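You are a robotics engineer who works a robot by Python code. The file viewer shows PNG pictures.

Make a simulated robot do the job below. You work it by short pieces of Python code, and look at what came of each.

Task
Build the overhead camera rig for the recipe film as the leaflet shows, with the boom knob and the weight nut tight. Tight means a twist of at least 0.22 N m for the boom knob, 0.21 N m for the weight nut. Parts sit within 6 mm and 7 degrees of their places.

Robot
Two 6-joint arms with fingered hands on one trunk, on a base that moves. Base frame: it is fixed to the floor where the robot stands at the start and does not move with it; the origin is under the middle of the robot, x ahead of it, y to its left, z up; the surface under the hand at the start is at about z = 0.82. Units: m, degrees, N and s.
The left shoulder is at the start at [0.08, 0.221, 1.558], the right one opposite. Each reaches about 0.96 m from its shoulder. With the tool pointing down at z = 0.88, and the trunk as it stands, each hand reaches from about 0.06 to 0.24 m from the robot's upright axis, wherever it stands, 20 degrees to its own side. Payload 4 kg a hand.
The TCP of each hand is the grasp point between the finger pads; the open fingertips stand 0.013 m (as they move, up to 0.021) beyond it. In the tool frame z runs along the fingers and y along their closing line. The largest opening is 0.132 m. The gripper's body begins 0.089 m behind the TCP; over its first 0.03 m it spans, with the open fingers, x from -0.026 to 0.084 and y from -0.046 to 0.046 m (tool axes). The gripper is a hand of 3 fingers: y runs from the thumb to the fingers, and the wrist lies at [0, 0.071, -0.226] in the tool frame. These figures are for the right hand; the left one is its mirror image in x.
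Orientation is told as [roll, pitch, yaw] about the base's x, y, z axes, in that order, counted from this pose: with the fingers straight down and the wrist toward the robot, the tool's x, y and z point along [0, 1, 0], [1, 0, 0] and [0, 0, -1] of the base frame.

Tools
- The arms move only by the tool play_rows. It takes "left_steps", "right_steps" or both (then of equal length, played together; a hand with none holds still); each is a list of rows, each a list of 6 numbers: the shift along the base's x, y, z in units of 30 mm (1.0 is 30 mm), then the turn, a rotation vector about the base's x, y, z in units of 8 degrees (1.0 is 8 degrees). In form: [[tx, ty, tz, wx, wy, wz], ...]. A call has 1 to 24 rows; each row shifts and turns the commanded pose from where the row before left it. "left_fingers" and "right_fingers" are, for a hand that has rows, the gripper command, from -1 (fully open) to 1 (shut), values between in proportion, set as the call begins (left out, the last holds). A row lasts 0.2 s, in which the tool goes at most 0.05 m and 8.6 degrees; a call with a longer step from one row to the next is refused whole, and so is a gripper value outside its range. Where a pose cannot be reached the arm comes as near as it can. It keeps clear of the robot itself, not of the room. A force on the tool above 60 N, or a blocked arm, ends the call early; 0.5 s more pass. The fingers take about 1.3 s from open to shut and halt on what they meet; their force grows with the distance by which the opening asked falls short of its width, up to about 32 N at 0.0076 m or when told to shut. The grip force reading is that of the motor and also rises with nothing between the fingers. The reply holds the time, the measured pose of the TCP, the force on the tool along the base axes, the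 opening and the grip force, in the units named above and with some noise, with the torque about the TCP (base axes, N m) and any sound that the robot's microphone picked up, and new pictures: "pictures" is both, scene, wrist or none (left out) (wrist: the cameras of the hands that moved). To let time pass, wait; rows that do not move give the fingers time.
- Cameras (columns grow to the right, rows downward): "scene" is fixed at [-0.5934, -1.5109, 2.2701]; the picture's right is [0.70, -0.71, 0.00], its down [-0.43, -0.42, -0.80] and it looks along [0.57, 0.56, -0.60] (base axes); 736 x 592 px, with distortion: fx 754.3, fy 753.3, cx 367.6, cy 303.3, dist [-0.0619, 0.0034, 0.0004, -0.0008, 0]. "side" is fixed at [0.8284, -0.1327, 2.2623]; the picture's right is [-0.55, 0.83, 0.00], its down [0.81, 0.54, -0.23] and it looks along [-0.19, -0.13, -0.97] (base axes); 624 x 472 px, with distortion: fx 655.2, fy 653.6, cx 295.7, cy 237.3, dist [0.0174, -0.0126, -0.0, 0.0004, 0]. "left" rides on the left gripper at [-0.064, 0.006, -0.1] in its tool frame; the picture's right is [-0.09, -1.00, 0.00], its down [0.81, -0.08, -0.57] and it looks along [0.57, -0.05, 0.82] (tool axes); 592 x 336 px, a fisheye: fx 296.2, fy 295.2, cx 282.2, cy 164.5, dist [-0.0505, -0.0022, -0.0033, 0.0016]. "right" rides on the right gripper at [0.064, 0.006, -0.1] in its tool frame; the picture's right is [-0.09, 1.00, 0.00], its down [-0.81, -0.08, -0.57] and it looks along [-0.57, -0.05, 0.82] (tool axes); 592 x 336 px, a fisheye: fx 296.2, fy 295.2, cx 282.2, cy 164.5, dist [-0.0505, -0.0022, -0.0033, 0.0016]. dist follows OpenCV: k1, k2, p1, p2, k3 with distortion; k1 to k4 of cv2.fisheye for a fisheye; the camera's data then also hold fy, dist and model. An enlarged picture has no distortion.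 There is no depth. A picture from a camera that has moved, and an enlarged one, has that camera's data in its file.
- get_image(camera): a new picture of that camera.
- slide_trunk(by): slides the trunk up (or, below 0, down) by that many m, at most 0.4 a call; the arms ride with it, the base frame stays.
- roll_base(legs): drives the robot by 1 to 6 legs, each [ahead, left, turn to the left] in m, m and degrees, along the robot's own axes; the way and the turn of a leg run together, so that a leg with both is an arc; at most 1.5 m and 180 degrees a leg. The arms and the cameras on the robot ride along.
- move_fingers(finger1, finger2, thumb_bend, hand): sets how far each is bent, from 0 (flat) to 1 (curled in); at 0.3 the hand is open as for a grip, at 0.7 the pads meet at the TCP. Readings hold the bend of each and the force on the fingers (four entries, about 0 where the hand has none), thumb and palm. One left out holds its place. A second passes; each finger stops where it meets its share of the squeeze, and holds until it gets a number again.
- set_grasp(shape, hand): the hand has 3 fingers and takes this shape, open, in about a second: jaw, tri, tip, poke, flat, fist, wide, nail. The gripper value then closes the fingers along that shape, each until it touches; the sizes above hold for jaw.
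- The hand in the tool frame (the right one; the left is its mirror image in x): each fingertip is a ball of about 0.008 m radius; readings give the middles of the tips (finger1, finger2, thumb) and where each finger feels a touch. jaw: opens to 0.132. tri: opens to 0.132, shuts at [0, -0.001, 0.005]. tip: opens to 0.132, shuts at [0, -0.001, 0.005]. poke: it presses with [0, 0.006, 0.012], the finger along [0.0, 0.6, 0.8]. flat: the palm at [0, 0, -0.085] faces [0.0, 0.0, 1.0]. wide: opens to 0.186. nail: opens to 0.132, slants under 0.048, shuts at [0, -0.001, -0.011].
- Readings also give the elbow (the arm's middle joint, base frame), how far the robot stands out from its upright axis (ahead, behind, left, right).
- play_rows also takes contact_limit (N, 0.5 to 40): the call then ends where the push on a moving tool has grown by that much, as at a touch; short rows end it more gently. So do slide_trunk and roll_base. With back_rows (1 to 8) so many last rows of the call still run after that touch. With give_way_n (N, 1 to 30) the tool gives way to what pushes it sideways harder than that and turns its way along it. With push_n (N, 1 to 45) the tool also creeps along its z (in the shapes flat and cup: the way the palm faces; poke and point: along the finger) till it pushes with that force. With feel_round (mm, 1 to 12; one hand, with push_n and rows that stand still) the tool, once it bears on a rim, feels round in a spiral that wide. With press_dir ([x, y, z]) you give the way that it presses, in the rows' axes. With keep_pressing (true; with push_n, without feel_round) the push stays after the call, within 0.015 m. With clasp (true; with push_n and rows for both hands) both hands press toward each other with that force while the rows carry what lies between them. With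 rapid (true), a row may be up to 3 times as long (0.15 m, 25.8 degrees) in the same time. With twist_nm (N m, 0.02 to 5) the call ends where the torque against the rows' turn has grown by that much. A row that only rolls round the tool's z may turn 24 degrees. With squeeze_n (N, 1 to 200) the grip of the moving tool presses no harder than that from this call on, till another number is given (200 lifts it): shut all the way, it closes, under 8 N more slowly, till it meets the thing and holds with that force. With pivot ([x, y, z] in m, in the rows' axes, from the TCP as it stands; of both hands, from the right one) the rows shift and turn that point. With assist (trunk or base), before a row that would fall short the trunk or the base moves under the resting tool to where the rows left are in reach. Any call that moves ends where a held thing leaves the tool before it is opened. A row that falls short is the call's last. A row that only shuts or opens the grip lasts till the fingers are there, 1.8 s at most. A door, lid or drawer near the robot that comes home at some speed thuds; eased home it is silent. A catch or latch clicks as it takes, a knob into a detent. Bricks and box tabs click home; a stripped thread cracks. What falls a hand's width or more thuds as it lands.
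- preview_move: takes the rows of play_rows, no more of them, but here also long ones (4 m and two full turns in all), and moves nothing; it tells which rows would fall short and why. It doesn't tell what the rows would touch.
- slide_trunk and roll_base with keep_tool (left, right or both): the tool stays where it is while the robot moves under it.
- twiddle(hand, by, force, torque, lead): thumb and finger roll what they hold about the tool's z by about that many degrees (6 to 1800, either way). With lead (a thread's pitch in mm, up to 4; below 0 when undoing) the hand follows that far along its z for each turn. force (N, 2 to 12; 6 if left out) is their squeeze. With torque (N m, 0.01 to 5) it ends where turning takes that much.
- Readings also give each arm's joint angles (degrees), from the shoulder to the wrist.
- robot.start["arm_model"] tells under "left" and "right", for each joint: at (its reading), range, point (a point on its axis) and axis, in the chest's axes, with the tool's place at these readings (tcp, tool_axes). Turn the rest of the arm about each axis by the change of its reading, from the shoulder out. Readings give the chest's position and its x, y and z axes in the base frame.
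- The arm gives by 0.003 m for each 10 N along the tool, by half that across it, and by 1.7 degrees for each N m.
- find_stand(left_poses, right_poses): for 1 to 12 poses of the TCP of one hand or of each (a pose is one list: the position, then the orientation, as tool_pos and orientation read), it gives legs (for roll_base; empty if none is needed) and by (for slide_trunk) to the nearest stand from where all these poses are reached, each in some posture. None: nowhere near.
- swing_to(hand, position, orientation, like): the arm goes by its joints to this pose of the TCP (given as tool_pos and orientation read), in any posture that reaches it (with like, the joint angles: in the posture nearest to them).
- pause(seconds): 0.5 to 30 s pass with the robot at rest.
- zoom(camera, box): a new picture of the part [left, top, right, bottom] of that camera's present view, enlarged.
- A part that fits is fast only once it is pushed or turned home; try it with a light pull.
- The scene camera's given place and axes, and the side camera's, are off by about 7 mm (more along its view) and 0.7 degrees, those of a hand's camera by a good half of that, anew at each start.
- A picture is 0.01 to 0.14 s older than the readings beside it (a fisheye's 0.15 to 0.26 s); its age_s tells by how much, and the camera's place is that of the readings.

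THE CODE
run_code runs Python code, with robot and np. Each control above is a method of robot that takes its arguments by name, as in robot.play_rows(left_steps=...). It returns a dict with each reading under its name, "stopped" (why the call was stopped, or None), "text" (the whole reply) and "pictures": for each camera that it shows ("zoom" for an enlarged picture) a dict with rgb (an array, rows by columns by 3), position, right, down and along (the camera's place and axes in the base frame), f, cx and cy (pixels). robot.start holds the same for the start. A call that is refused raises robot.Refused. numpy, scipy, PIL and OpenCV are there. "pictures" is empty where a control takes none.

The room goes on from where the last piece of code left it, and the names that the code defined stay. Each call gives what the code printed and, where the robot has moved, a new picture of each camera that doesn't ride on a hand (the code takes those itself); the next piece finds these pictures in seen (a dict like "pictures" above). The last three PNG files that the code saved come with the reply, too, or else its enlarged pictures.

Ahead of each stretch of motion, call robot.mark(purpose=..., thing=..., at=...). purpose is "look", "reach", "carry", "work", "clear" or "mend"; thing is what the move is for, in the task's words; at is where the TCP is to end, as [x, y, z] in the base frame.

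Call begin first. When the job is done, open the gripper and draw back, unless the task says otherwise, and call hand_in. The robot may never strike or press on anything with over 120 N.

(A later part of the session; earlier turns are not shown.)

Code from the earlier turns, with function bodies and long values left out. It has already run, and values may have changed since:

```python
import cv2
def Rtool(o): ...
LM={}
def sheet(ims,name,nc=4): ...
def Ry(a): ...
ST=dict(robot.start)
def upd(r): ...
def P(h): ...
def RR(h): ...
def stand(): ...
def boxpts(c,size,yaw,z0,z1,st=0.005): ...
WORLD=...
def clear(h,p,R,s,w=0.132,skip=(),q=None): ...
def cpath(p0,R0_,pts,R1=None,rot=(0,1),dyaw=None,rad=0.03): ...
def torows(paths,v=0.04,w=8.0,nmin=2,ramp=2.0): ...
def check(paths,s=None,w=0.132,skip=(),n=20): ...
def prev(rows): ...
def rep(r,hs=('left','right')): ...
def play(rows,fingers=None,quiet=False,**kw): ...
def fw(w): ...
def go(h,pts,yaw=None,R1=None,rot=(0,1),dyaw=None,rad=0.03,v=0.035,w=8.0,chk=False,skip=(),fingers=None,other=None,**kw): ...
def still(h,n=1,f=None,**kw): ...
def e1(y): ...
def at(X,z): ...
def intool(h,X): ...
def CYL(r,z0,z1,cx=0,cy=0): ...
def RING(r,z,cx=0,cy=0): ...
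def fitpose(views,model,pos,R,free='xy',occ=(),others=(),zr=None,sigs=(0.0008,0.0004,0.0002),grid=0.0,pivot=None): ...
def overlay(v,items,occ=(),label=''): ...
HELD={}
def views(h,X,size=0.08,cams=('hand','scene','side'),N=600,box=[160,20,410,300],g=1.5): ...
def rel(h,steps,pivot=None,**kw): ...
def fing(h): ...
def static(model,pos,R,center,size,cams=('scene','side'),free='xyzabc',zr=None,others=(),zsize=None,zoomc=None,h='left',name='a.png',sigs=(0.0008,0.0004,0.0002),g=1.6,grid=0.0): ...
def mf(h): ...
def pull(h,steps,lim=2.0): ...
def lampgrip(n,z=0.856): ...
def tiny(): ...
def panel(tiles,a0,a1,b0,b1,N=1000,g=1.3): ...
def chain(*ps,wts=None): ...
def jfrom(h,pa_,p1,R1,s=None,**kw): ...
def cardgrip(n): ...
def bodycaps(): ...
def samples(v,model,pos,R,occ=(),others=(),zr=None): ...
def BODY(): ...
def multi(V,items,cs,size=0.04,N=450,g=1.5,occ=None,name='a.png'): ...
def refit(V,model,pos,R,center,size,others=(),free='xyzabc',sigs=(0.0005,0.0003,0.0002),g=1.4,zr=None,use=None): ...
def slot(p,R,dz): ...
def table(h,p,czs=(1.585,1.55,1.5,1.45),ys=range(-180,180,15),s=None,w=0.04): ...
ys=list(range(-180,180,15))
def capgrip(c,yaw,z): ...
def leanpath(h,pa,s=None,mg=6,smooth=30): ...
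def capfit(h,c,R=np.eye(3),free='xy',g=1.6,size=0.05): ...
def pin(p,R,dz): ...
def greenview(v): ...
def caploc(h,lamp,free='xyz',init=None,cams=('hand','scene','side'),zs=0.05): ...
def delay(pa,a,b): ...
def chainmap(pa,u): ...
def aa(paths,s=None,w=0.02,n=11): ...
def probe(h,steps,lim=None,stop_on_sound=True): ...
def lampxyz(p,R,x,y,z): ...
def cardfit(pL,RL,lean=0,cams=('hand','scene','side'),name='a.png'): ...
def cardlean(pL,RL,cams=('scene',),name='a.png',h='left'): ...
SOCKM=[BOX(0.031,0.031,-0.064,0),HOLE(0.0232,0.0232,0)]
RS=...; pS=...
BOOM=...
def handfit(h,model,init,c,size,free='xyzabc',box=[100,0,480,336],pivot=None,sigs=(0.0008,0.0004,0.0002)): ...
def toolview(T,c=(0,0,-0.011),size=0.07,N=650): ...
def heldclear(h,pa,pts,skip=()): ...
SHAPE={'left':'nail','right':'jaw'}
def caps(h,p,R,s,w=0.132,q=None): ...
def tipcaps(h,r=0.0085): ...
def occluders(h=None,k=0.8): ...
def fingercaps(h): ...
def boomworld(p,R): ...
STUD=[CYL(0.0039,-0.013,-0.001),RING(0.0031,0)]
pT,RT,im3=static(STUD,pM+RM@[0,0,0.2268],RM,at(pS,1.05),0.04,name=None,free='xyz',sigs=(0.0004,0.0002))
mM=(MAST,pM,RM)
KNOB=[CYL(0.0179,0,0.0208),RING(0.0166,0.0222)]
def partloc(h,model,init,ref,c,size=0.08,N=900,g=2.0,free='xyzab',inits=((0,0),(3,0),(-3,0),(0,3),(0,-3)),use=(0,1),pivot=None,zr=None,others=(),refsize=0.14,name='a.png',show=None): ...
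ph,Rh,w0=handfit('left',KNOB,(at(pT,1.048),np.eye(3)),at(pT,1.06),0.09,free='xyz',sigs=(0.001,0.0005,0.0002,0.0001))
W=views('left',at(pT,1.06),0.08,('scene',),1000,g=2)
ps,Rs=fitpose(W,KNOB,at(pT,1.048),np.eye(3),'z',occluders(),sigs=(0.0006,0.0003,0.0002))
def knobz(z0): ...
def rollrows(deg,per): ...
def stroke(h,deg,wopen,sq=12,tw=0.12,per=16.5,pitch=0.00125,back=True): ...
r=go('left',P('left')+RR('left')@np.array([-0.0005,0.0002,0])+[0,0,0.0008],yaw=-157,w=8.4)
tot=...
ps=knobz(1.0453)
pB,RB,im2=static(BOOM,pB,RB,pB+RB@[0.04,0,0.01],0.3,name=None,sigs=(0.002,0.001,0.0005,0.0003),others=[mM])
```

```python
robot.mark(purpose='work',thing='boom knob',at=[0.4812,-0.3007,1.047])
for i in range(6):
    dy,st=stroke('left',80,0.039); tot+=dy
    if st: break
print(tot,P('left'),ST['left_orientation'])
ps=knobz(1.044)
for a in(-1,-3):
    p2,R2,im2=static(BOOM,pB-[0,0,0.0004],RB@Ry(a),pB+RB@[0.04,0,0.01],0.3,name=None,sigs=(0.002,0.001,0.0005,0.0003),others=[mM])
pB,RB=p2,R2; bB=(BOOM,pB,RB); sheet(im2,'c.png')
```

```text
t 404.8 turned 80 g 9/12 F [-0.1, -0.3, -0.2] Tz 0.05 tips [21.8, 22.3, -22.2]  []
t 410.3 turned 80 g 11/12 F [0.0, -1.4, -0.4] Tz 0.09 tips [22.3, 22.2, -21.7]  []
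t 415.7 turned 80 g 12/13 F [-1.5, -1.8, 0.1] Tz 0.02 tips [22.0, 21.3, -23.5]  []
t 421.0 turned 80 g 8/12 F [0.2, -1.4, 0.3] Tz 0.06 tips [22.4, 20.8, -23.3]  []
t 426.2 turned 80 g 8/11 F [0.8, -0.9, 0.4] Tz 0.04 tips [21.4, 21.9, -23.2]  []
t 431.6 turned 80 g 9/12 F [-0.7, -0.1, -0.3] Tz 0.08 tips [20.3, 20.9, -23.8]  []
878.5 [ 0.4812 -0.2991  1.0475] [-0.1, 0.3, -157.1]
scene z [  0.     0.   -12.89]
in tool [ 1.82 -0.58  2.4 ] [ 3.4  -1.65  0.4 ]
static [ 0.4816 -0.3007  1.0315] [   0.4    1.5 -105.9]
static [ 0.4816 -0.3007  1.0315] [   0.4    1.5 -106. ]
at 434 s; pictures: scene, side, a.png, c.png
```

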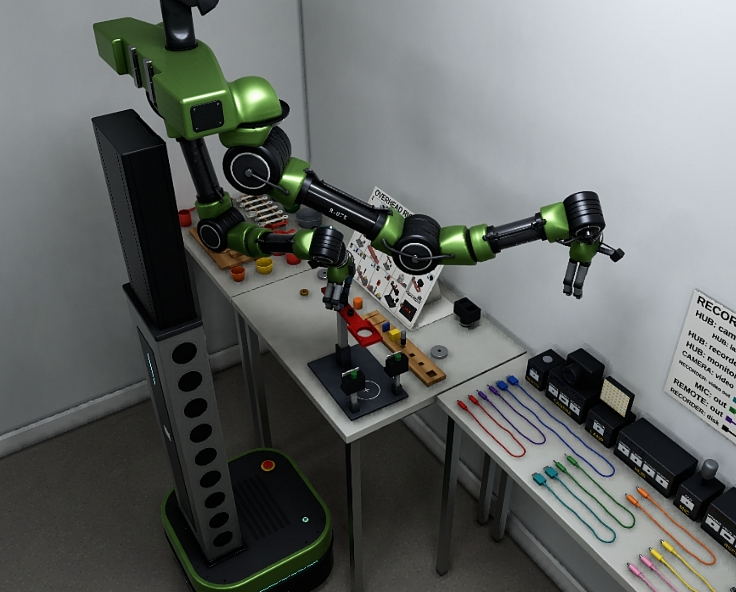

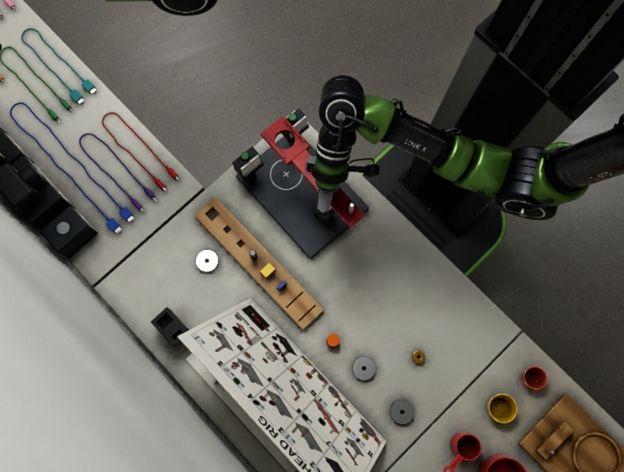

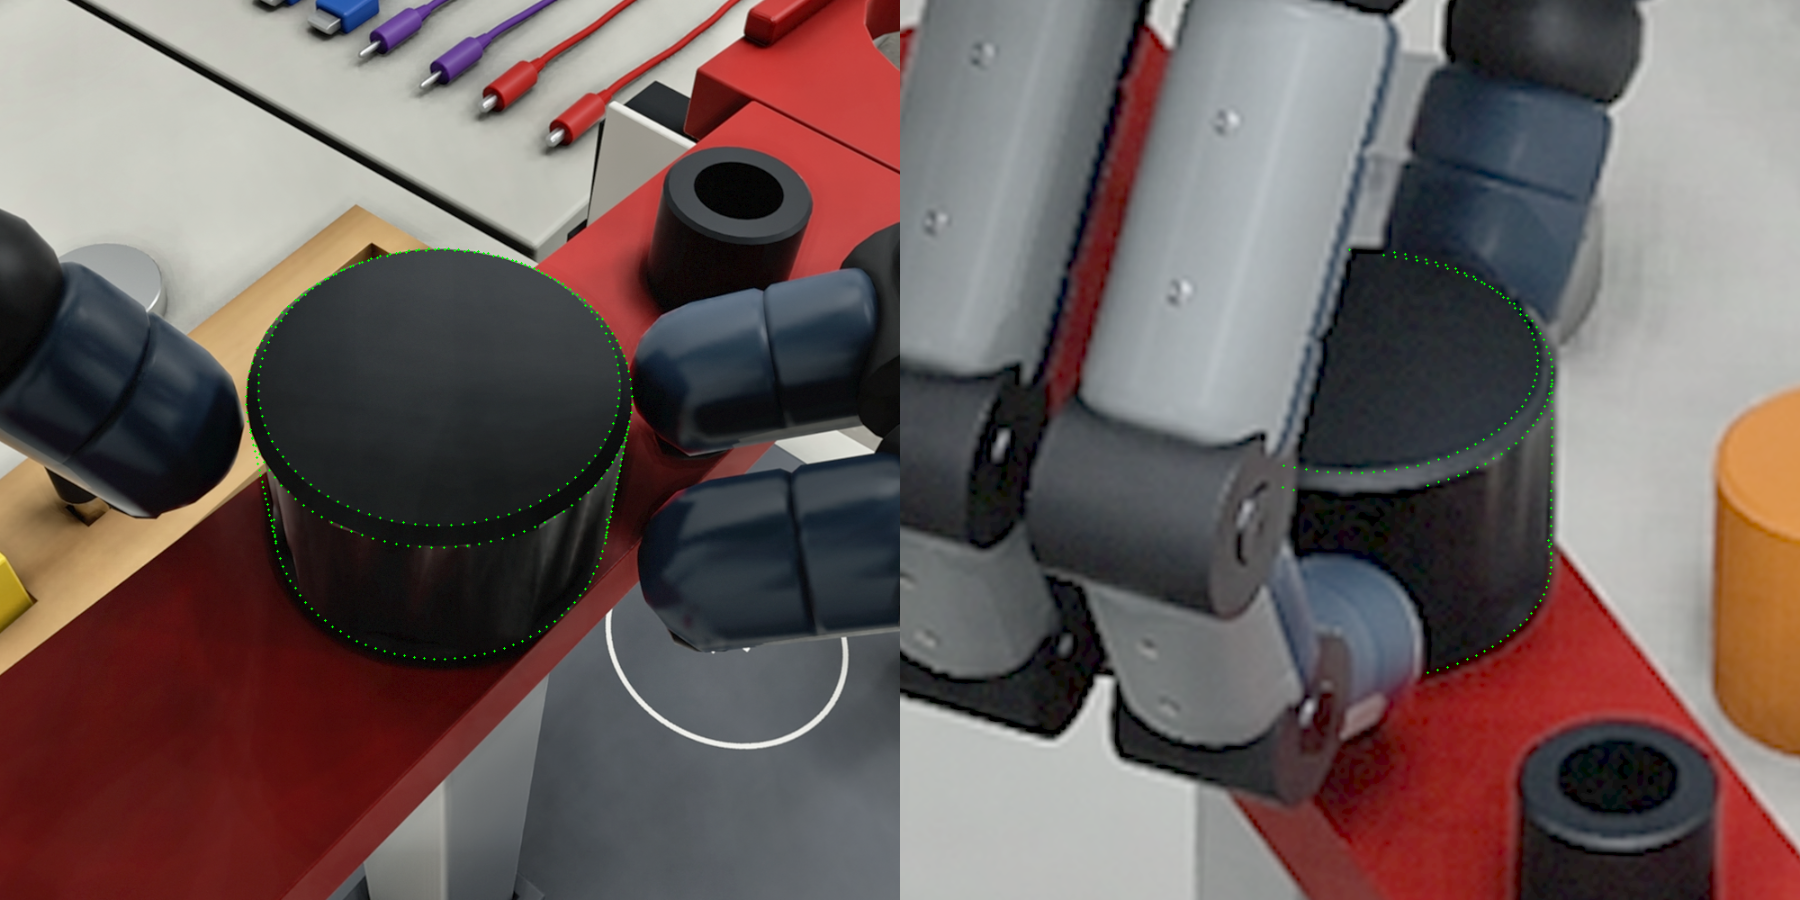

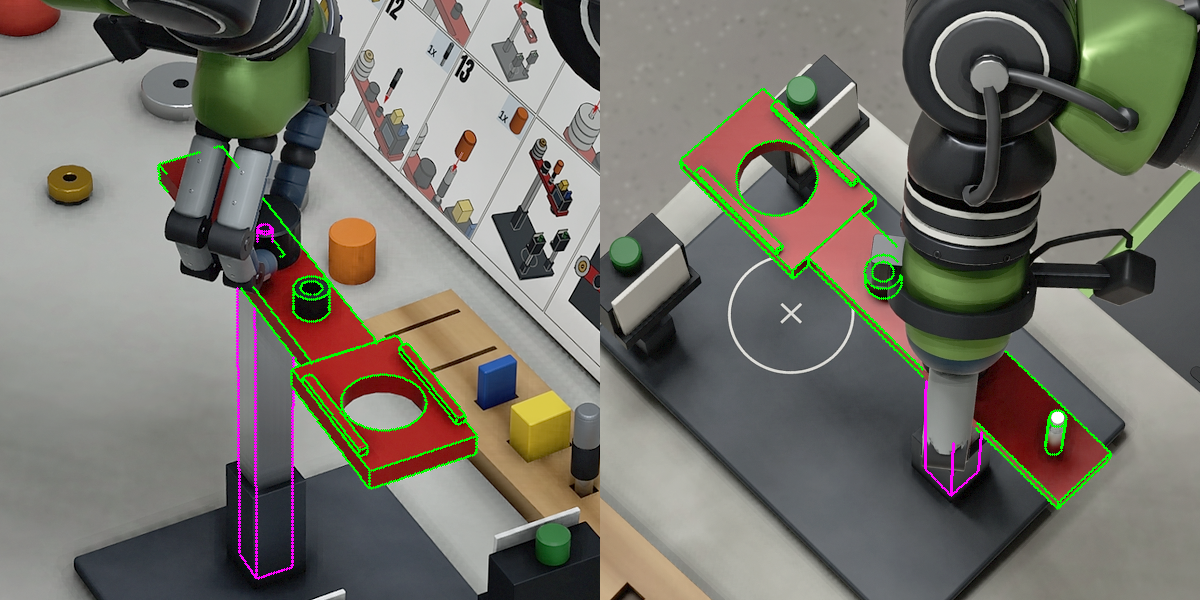

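```python
robot.mark(purpose='work',thing='boom knob',at=[0.4812,-0.3007,1.047])
for i in range(4):
    dy,st=stroke('left',80,0.039,sq=18,tw=0.12,per=8.1); tot+=dy
    if st: break
print(tot,P('left'),ST['left_orientation'],ST['left_ft_torque']); fing('left')
pB,RB,im2=static(BOOM,pB-[0,0,0.0003],RB@Ry(-1),pB+RB@[0.04,0,0.01],0.3,name=None,sigs=(0.002,0.001,0.0005,0.0003),others=[mM]); bB=(BOOM,pB,RB)
pS2,RS2,ims=static(SOCKM,pS,RS,pS-[0,0,0.02],0.1,name=None,free='xyc',zoomc=pS,zsize=0.05,g=2.4,others=[mM])
sheet(im2+ims,'a.png',2)
```

```text
t 438.3 turned 80 g 18/18 F [-1.6, -1.9, -0.6] Tz 0.03 tips [21.0, 20.6, -23.5]  []
t 446.3 turned 80 g 18/18 F [-0.8, 0.7, -0.6] Tz 0.04 tips [22.1, 21.9, -22.1]  []
t 452.1 turned 39 g 12/18 F [1.8, 0.8, -0.8] Tz -0.07 tips [20.7, 23.3, -22.5] stopped in row 6 (left hand): the torque grew by the amount asked; the commanded pose is now the measured one []
1077.1000000000001 [ 0.4834 -0.2994  1.0469] [-0.2, -0.3, 164.2] [0.04, 0.08, -0.07]
  tips [[-0.0117, 0.0202, -0.0107], [0.0118, 0.0219, -0.0111], [-0.0002, -0.0212, -0.0118]] forces [8.5, 9.3, 0.0, 0.0, 15.7, 0.1] bend [0.68, 0.67, 0.48]
static [ 0.4805 -0.3006  1.0313] [   0.7    0.4 -106.7]
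static [ 0.4818 -0.2996  0.8955] [  0.    0.  -14.3]
at 452 s; pictures: scene, side, a.png
```

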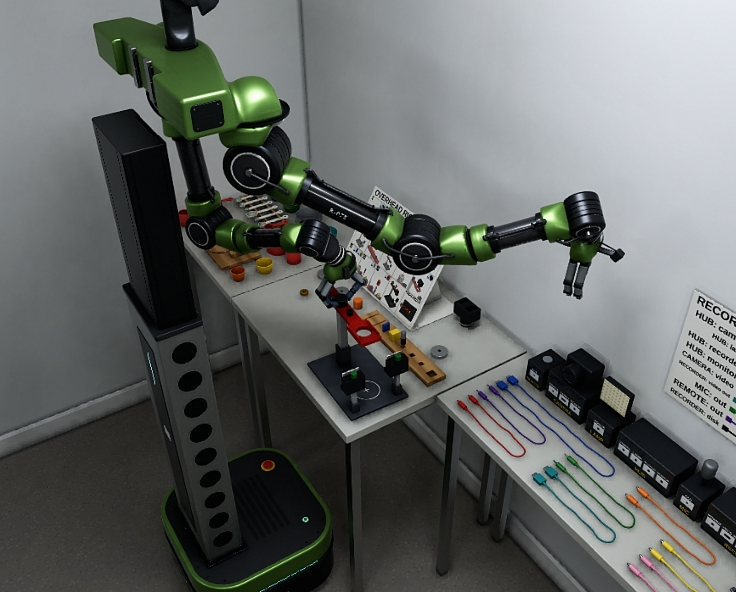

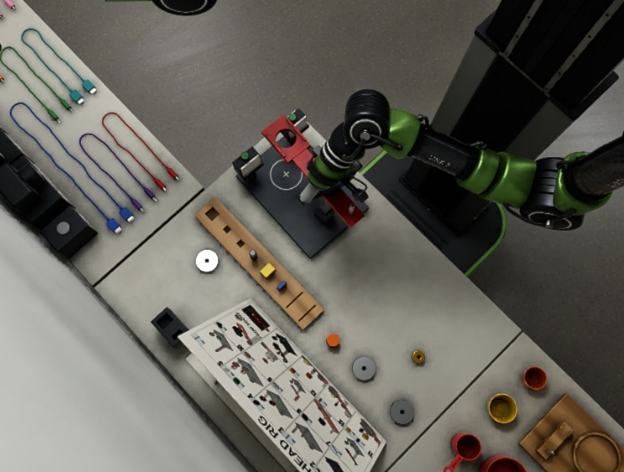

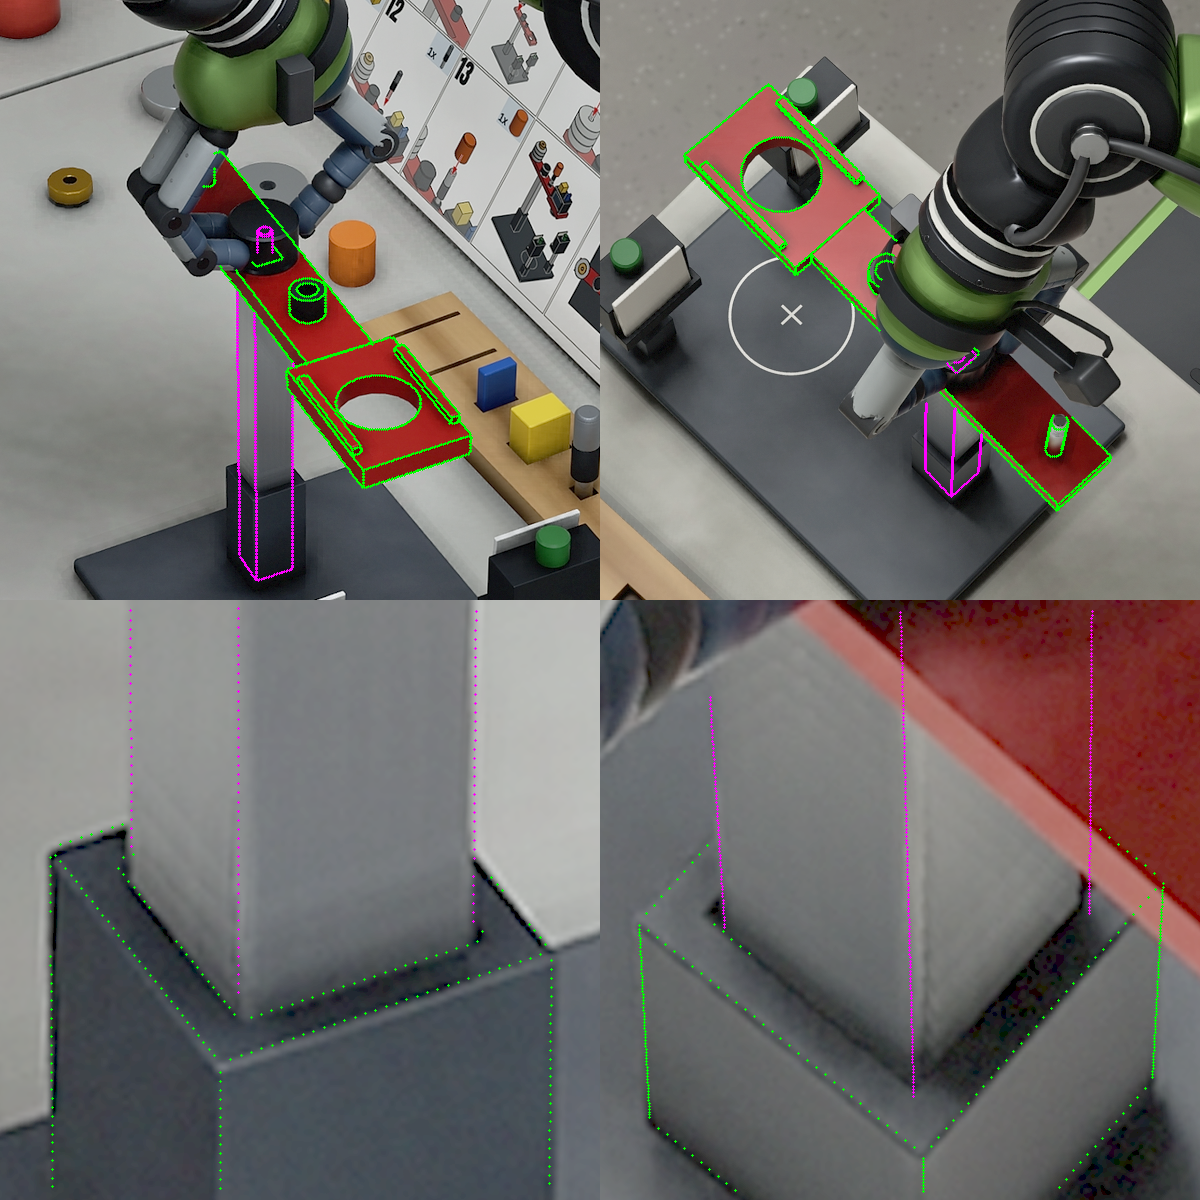

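```python
def tighten(h,goal=0.33,sq=26,maxdeg=38,step=5.0):
    done=0; r=still(h,1,f=1,squeeze_n=sq,quiet=True); T=0
    while done<maxdeg:
        d=step if T<0.17 else step/2
        r=rel(h,[((0,0,0),(0,0,-d),2),((0,0,0),None,2)],quiet=True,twist_nm=0.4); done+=d; T=ST[h+'_ft_torque'][2]
        print('turn',done,'yaw',ST[h+'_orientation'][2],'T',ST[h+'_ft_torque'],'F',mf(h),'g',ST[h+'_grip_force'],r['stopped'] or '',[l for l in r['text'].split('\n') if 'heard' in l])
        if T>=goal or r['stopped']: break
    return T
robot.mark(purpose='work',thing='boom knob',at=P('left').tolist())
T=tighten('left'); fing('left')
pB,RB,im2=static(BOOM,pB,RB,pB+RB@[0.04,0,0.01],0.3,name='a.png',sigs=(0.002,0.001,0.0005,0.0003),others=[mM]); bB=(BOOM,pB,RB)
```

```text
turn 5.0 yaw 160.0 T [0.04, 0.16, 0.18] F [ 0.46  0.36 -0.38] g 25.9  []
turn 7.5 yaw 157.6 T [0.08, 0.2, 0.22] F [0.84 0.75 0.99] g 26.3  []
turn 10.0 yaw 155.0 T [0.04, 0.13, 0.3] F [ 1.8  -0.46 -0.16] g 25.9  []
turn 12.5 yaw 152.5 T [0.06, 0.22, 0.29] F [ 2.72 -0.37 -0.09] g 26.2  []
turn 15.0 yaw 150.0 T [0.02, 0.15, 0.34] F [ 2.63 -0.74  0.03] g 26.0  []
  tips [[-0.0117, 0.0202, -0.0107], [0.0118, 0.0219, -0.0111], [0.0012, -0.021, -0.013]] forces [10.2, 13.1, 0.0, 0.0, 27.0, 0.0] bend [0.68, 0.67, 0.48]
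static [ 0.4811 -0.2999  1.0311] [   0.3    0.3 -108. ]
at 457 s; pictures: scene, side, a.png
```

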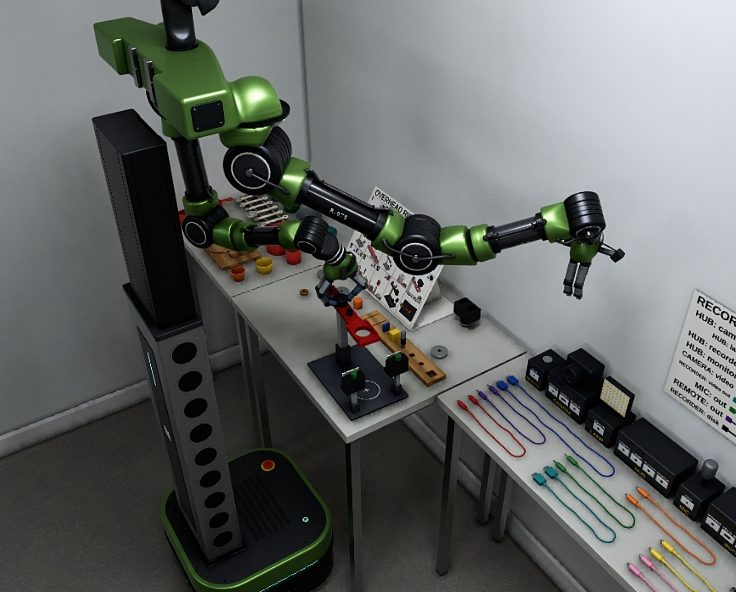

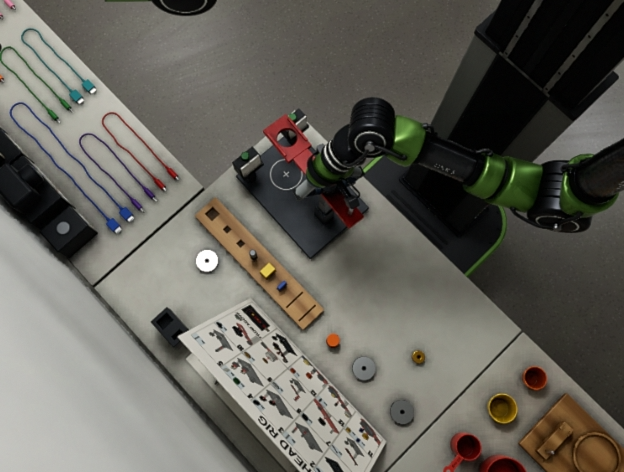

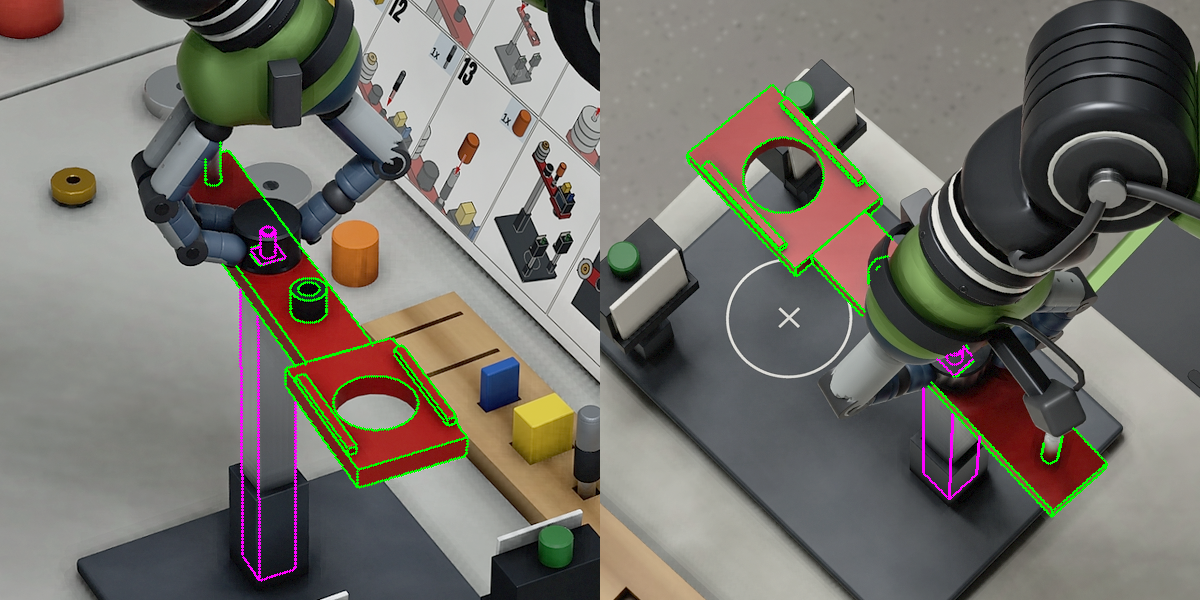

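```python
WEIGHT=[CYL(0.025,0,0.0105),RING(0.0238,0.0117),RING(0.0048,0.0117)]
ims=[];WP={}
for k in('w1','w2','w3'):
    c=at(LM[k],0.818); p,R,im=static(WEIGHT,c,np.eye(3),c+[0,0,0.006],0.09,free='xy',name=None,zsize=0.07); WP[k]=p; ims+=im
sheet([cv2.resize(i,(480,480)) for i in ims],'a.png',4)
pW=pB+RB@[-0.068,0,0.0114]; print(pW)
print(' '*10,''.join(' %4d'%y for y in ys))
for nm,h,p in [('w1','left',at(WP['w1'],0.834)),('w2','left',at(WP['w2'],0.834)),('w3','right',at(WP['w3'],0.834)),('stud hover','left',at(pW,1.115)),('stud low','left',at(pW,1.057)),('nut level','left',at(pW,1.095)),('stud hover','right',at(pW,1.115)),('stud 3rd','right',at(pW,1.08))]:
    print(nm,h); table(h,p,czs=(1.585,1.55,1.52))
```

```text
static [0.7474 0.0758 0.818 ] [0. 0. 0.]
static [ 0.7166 -0.0397  0.818 ] [0. 0. 0.]
static [ 0.7146 -0.4578  0.818 ] [0. 0. 0.]
[ 0.5020787  -0.23529963  1.0428378 ]
            -180 -165 -150 -135 -120 -105  -90  -75  -60  -45  -30  -15    0   15   30   45   60   75   90  105  120  135  150  165
w1 left
  cz 1.585    -6   25   37   33   28   23   17   11    .    .    .    .    .    .    .    .    .   12   17   23   29   34   37   22
  cz 1.55    -6   21   43   47   42   36   30   24   18   14   11    9    8    9   11   14   19   24   31   37   43   48   42   18
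  cz 1.52    -6   18   40   54   44   35   26   19   12    7    4    2    1    2    4    8   13   19   27   36   45   55   38   16
w2 left
  cz 1.585    26   41   37   32   27   21   15   10    .    .    .    .    .    .    .   11   16   22   28   33   38   41   20   -4
  cz 1.55    22   45   51   46   38   30   22   16   12    9    7    7    8    9   13   18   24   31   40   47   52   40   17   -4
  cz 1.52    20   41   53   43   34   25   17   11    6    2    0    0    0    3    7   12   19   27   36   45   55   37   15   -5
w3 right
  cz 1.585    18   15   12    .    .    .    .    .    .    .    .    .    .    .    .    .    .    .    .    .   10   14   17   -1
  cz 1.55    15   29   25   19   13    .    .    .    .    .    .    .    .    .    .    .    .    .   11   17   23   27   25   -2
  cz 1.52    13   36   35   30   24   17   10    .    .    .    .    .    .    .    .    .    8   14   21   28   33   38   22   -2
stud hover left
  cz 1.585    15    6   -2  -11  -19  -27  -33  -38  -40  -39  -34  -28  -20  -12   -3    5   13   22   21    9   -6    7   20   22
  cz 1.55    10    1   -6  -15  -23  -31  -38  -43  -46  -44  -39  -32  -24  -16   -7    0    9   16   17    7   -7    6   16   17
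  cz 1.52     5   -1   -9  -18  -26  -34  -41  -48  -51  -48  -42  -35  -27  -19  -10   -2    4   12   14    6   -7    4   14   12
stud low left
  cz 1.585    23   13    4   -4  -12  -19  -25  -29  -31  -30  -26  -20  -13   -5    3   12   21   30   28   11   -6    9   26   30
  cz 1.55    18    9    0   -8  -16  -24  -30  -35  -37  -35  -31  -25  -17   -9    0    8   17   25   23   10   -6    8   23   25
  cz 1.52    14    5   -3  -11  -20  -28  -34  -39  -41  -40  -35  -28  -21  -12   -4    4   13   21   20    9   -6    7   20   22
nut level left
  cz 1.585    17    8    0   -8  -17  -24  -31  -35  -37  -36  -31  -25  -18   -9   -1    7   16   25   23   10   -6    8   23   25
  cz 1.55    12    4   -4  -12  -21  -29  -35  -41  -43  -41  -36  -29  -22  -13   -5    3   11   19   19    8   -7    6   19   20
  cz 1.52     8    0   -7  -16  -24  -32  -39  -45  -47  -45  -40  -33  -25  -17   -8    0    7   15   16    7   -7    5   15   16
stud hover right
  cz 1.585    11    0    1   11   13   15    8    0   -9  -18  -26  -33  -39  -42  -42  -39  -33  -25  -17   -9    0    9   15   13
  cz 1.55     7    0    0    7    9   11    3   -5  -13  -22  -30  -37  -44  -48  -48  -44  -37  -29  -21  -13   -4    4   11    8
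  cz 1.52     4    0    0    4    5    7    0   -8  -17  -25  -33  -41  -48  -53  -53  -48  -40  -33  -25  -16   -8    0    7    5
stud 3rd right
  cz 1.585    16    1    2   16   17   19   13    3   -5  -13  -21  -28  -33  -36  -36  -33  -28  -21  -13   -4    4   13   19   17
  cz 1.55    11    0    1   11   13   15    8    0   -9  -18  -26  -33  -39  -42  -42  -39  -33  -25  -17   -9    0    9   15   13
  cz 1.52     8    0    0    8    9   11    4   -4  -13  -21  -29  -37  -43  -47  -47  -43  -37  -29  -21  -12   -3    4   11    9
at 457 s; pictures: a.png
```

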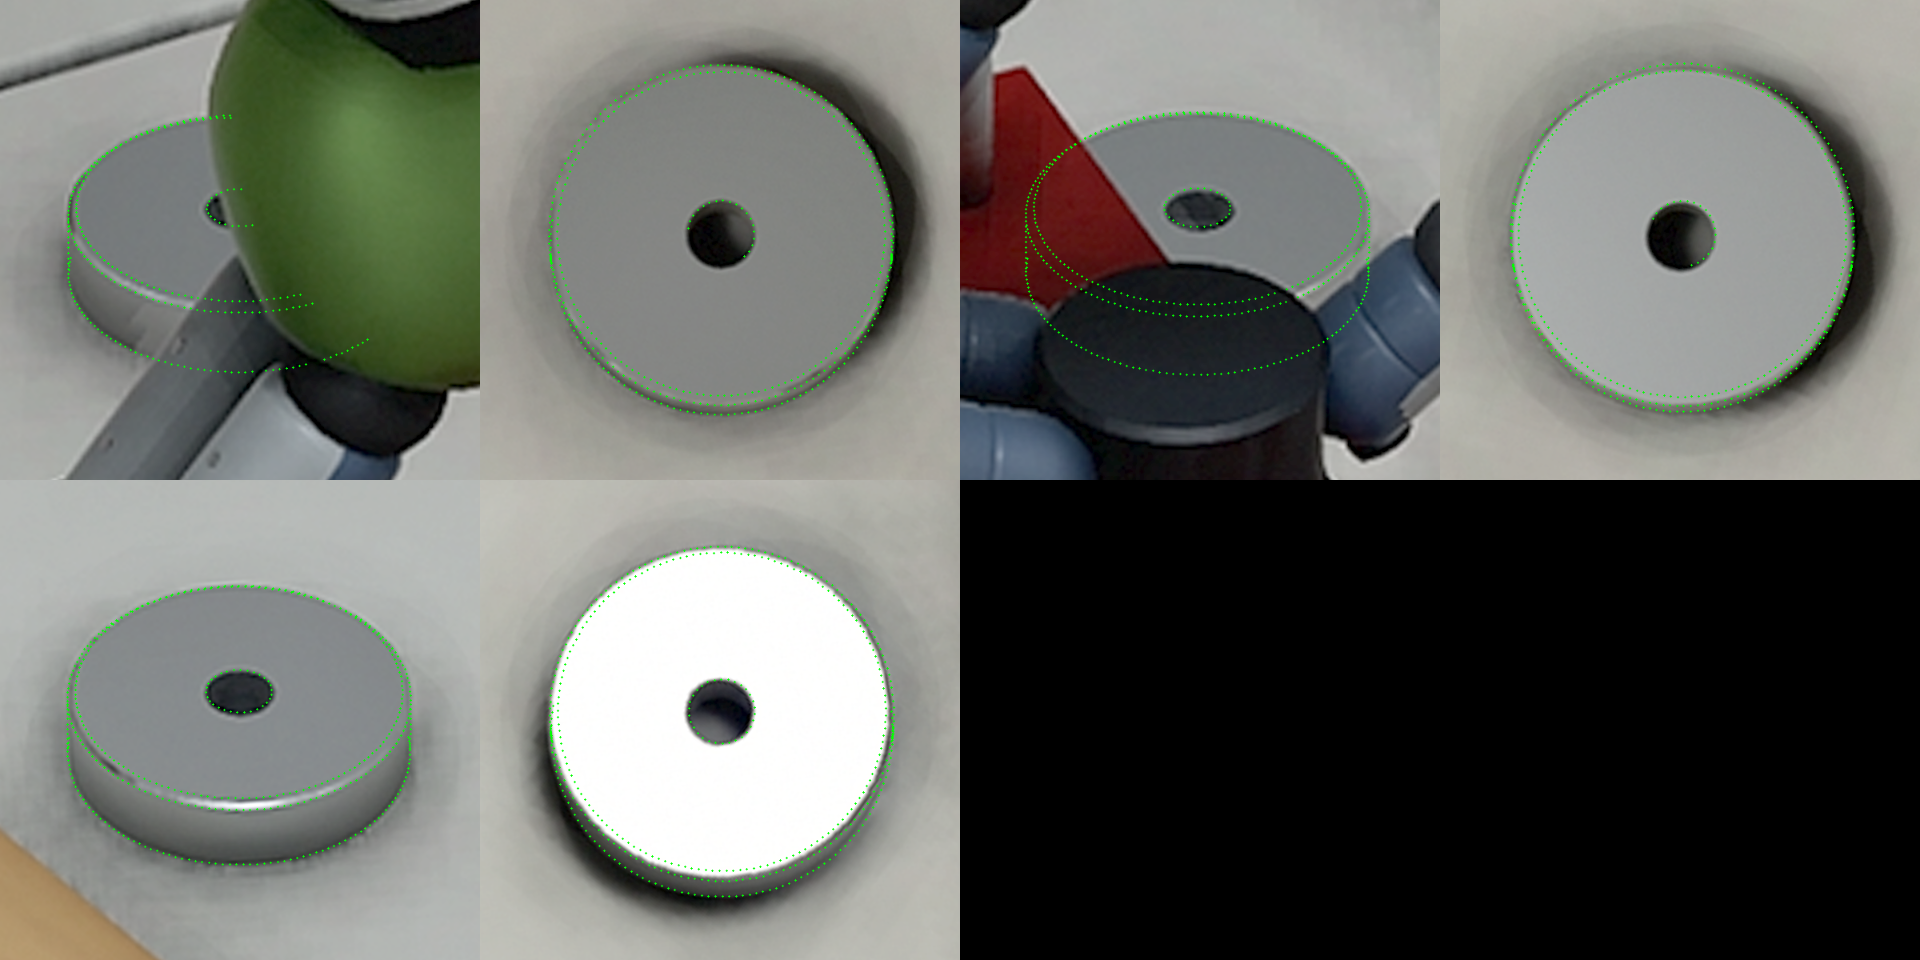

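```python
robot.mark(purpose='clear',thing='boom knob',at=[0.483,-0.30,1.115])
r=rel('left',[((0,0,0.5),(0,0,2.0),1)],quiet=True)
r=upd(robot.set_grasp(shape='jaw',hand='left')); rep(r,['left']); SHAPE['left']='jaw'
boomworld(pB,RB); WORLD['knob']=boxpts(pB[:2],(0.034,0.034),0,1.043,1.065)
def wgrip(c,yaw,z): return at(np.asarray(c)-0.0008*e1(yaw),z)
YW=-160
g2=wgrip(WP['w2'],YW,0.8365)
pa=cpath(P('left'),RR('left'),[at(P('left'),1.115),[0.59,-0.23,1.125],[0.69,-0.07,0.95],at(g2,0.88),g2],Rtool([0,0,YW]),rot=(0.1,0.8),rad=[0.035,0.07,0.06,0.025])
cl=[clear('left',*pa[i],stand(),0.07) for i in range(0,201,8)]; print(cl); check({'left':pa},w=0.058)
rows=torows({'left':pa},0.04,8); prev(rows); tiny()
```

```text
t 459.1 stopped None
 left [0.483, -0.3002, 1.0467] [-0.2, -0.1, 151.5] F[0.6, 0.3, 0.3] T[-0.02, 0.01, -0.01] w 0.1283 g 0.1
[(0.01, 'tip', 'knob'), (0.01, 'tip', 'knob'), (0.019, 'tip', 'knob'), (0.033, 'tip', 'knob'), (0.024, 'tip', 'boom'), (0.016, 'tip', 'boom'), (0.018, 'tip', 'boom'), (0.02, 'tip', 'boom'), (0.026, 'tip', 'boom'), (0.038, 'tip', 'boom'), (0.05, 'tip', 'boom'), (0.052, 'tip', 'boom'), (0.06, 'tip', 'boom'), (0.07, 'tip', 'boom'), (0.08, 'finger', 'boom'), (0.089, 'finger', 'boom'), (0.102, 'finger', 'boom'), (0.117, 'finger', 'boom'), (0.116, 'tip', 'foam'), (0.103, 'tip', 'foam'), (0.086, 'tip', 'foam'), (0.07, 'tip', 'foam'), (0.057, 'tip', 'foam'), (0.047, 'tip', 'foam'), (0.041, 'tip', 'foam'), (0.031, 'tip', 'leaf')]
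left clear (0.005, 'tip', 'knob', 0) margin 24.1 Dmax 0.638 zmin 0.836 maxjump 7.0 end [ -11.    3.   68.  -38.  -46. -116.]
arm-arm 0.175
16 rows; every row is in reach
left fingertips at the last pose, as now bent (base frame): [[0.648, -0.051, 0.831], [0.655, -0.074, 0.831], [0.785, -0.014, 0.832]]
at 459 s; pictures: scene, side, t.png
```

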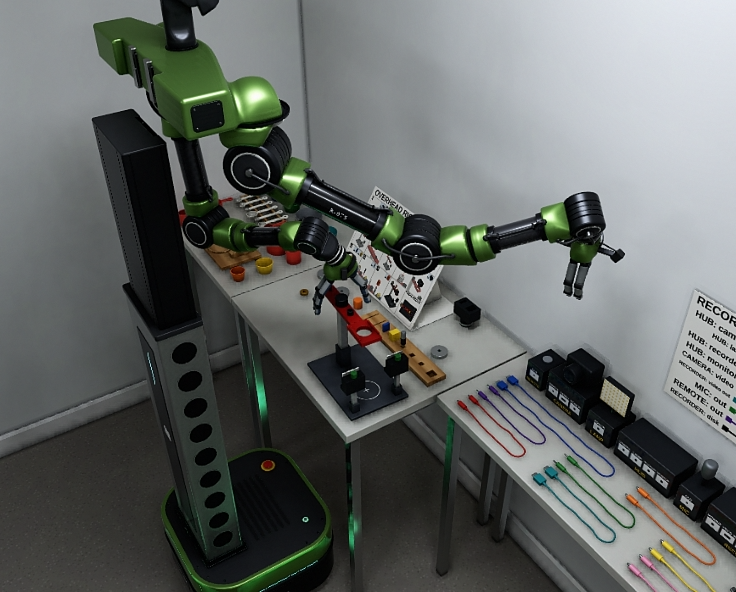

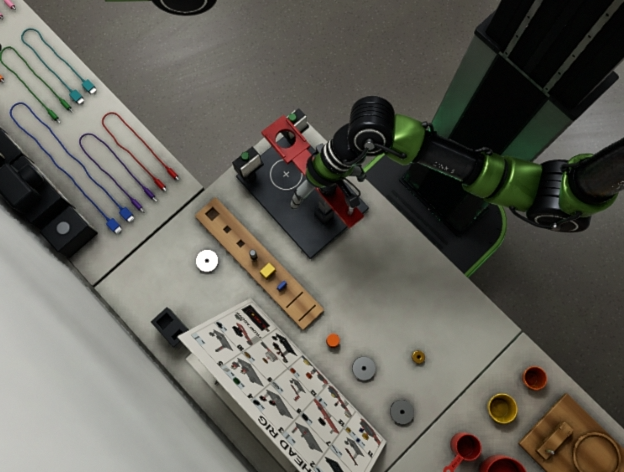

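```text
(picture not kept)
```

```python
g2=wgrip(WP['w2'],YW,0.839)
pa=cpath(P('left'),RR('left'),[at(P('left'),1.125),[0.595,-0.235,1.13],[0.69,-0.07,0.95],at(g2,0.88),g2],Rtool([0,0,YW]),rot=(0.1,0.8),rad=[0.035,0.07,0.06,0.025])
rows=torows({'left':pa},0.04,8,ramp=2.5)
robot.mark(purpose='reach',thing='weight',at=at(g2,0.834).tolist())
r=play({'left':np.vstack([rows['left'],np.zeros((2,6))])},fingers={'left':fw(0.058)}); fing('left')
HELD['left']=(np.zeros(3),RR('left').T)
ph,Rh,w0=handfit('left',WEIGHT,(WP['w2'],np.eye(3)),WP['w2']+[0,0,0.008],0.1,free='xy',sigs=(0.0015,0.0008,0.0004,0.0002)); print(intool('left',WP['w2']))
pB,RB,im2=static(BOOM,pB,RB,pB+RB@[0.04,0,0.01],0.3,name=None,sigs=(0.001,0.0005,0.0003),others=[mM]); bB=(BOOM,pB,RB); boomworld(pB,RB)
pWT,_,im3=static(STUD,pB+RB@[-0.068,0,0.058],RB,pB+RB@[-0.068,0,0.05],0.04,name=None,free='xyz',sigs=(0.0008,0.0004,0.0002)); print(np.round(RB.T@(pWT-pB)*1000,2))
sheet([cv2.resize(overlay(w0,[(WEIGHT,ph,Rh)]),(600,600))]+im3+im2,'a.png',3)
```

```text
t 463.8 stopped None
 left [0.7166, -0.0395, 0.8393] [-0.3, 0.2, -159.9] F[0.5, -0.2, 0.1] T[0.01, 0.0, 0.0] w 0.0577 g 0.1
 left_mean force: [0.1, -0.01, -0.42] | right_mean force: [-0.18, 0.13, 0.08] | left joints allow a turn about the tool's z of: [30.0, -320.0]
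  tips [[-0.0124, 0.0377, 0.0063], [0.0114, 0.0367, 0.0056], [0.0006, -0.0379, 0.0044]] forces [0.0, 0.0, 0.1, 0.0, 0.0, 0.1] bend [0.52, 0.53, 0.53]
in tool [ 1.75 -0.7  21.29] [0. 0. 0.]
[ 0.29  0.17 21.3 ]
static [ 0.4818 -0.3008  1.0314] [ 1.000e-01  4.000e-01 -1.069e+02]
static [ 0.5017 -0.2359  1.0919] [ 1.000e-01  4.000e-01 -1.069e+02]
[-68.28   0.3   59.99]
at 464 s; pictures: scene, side, a.png
```

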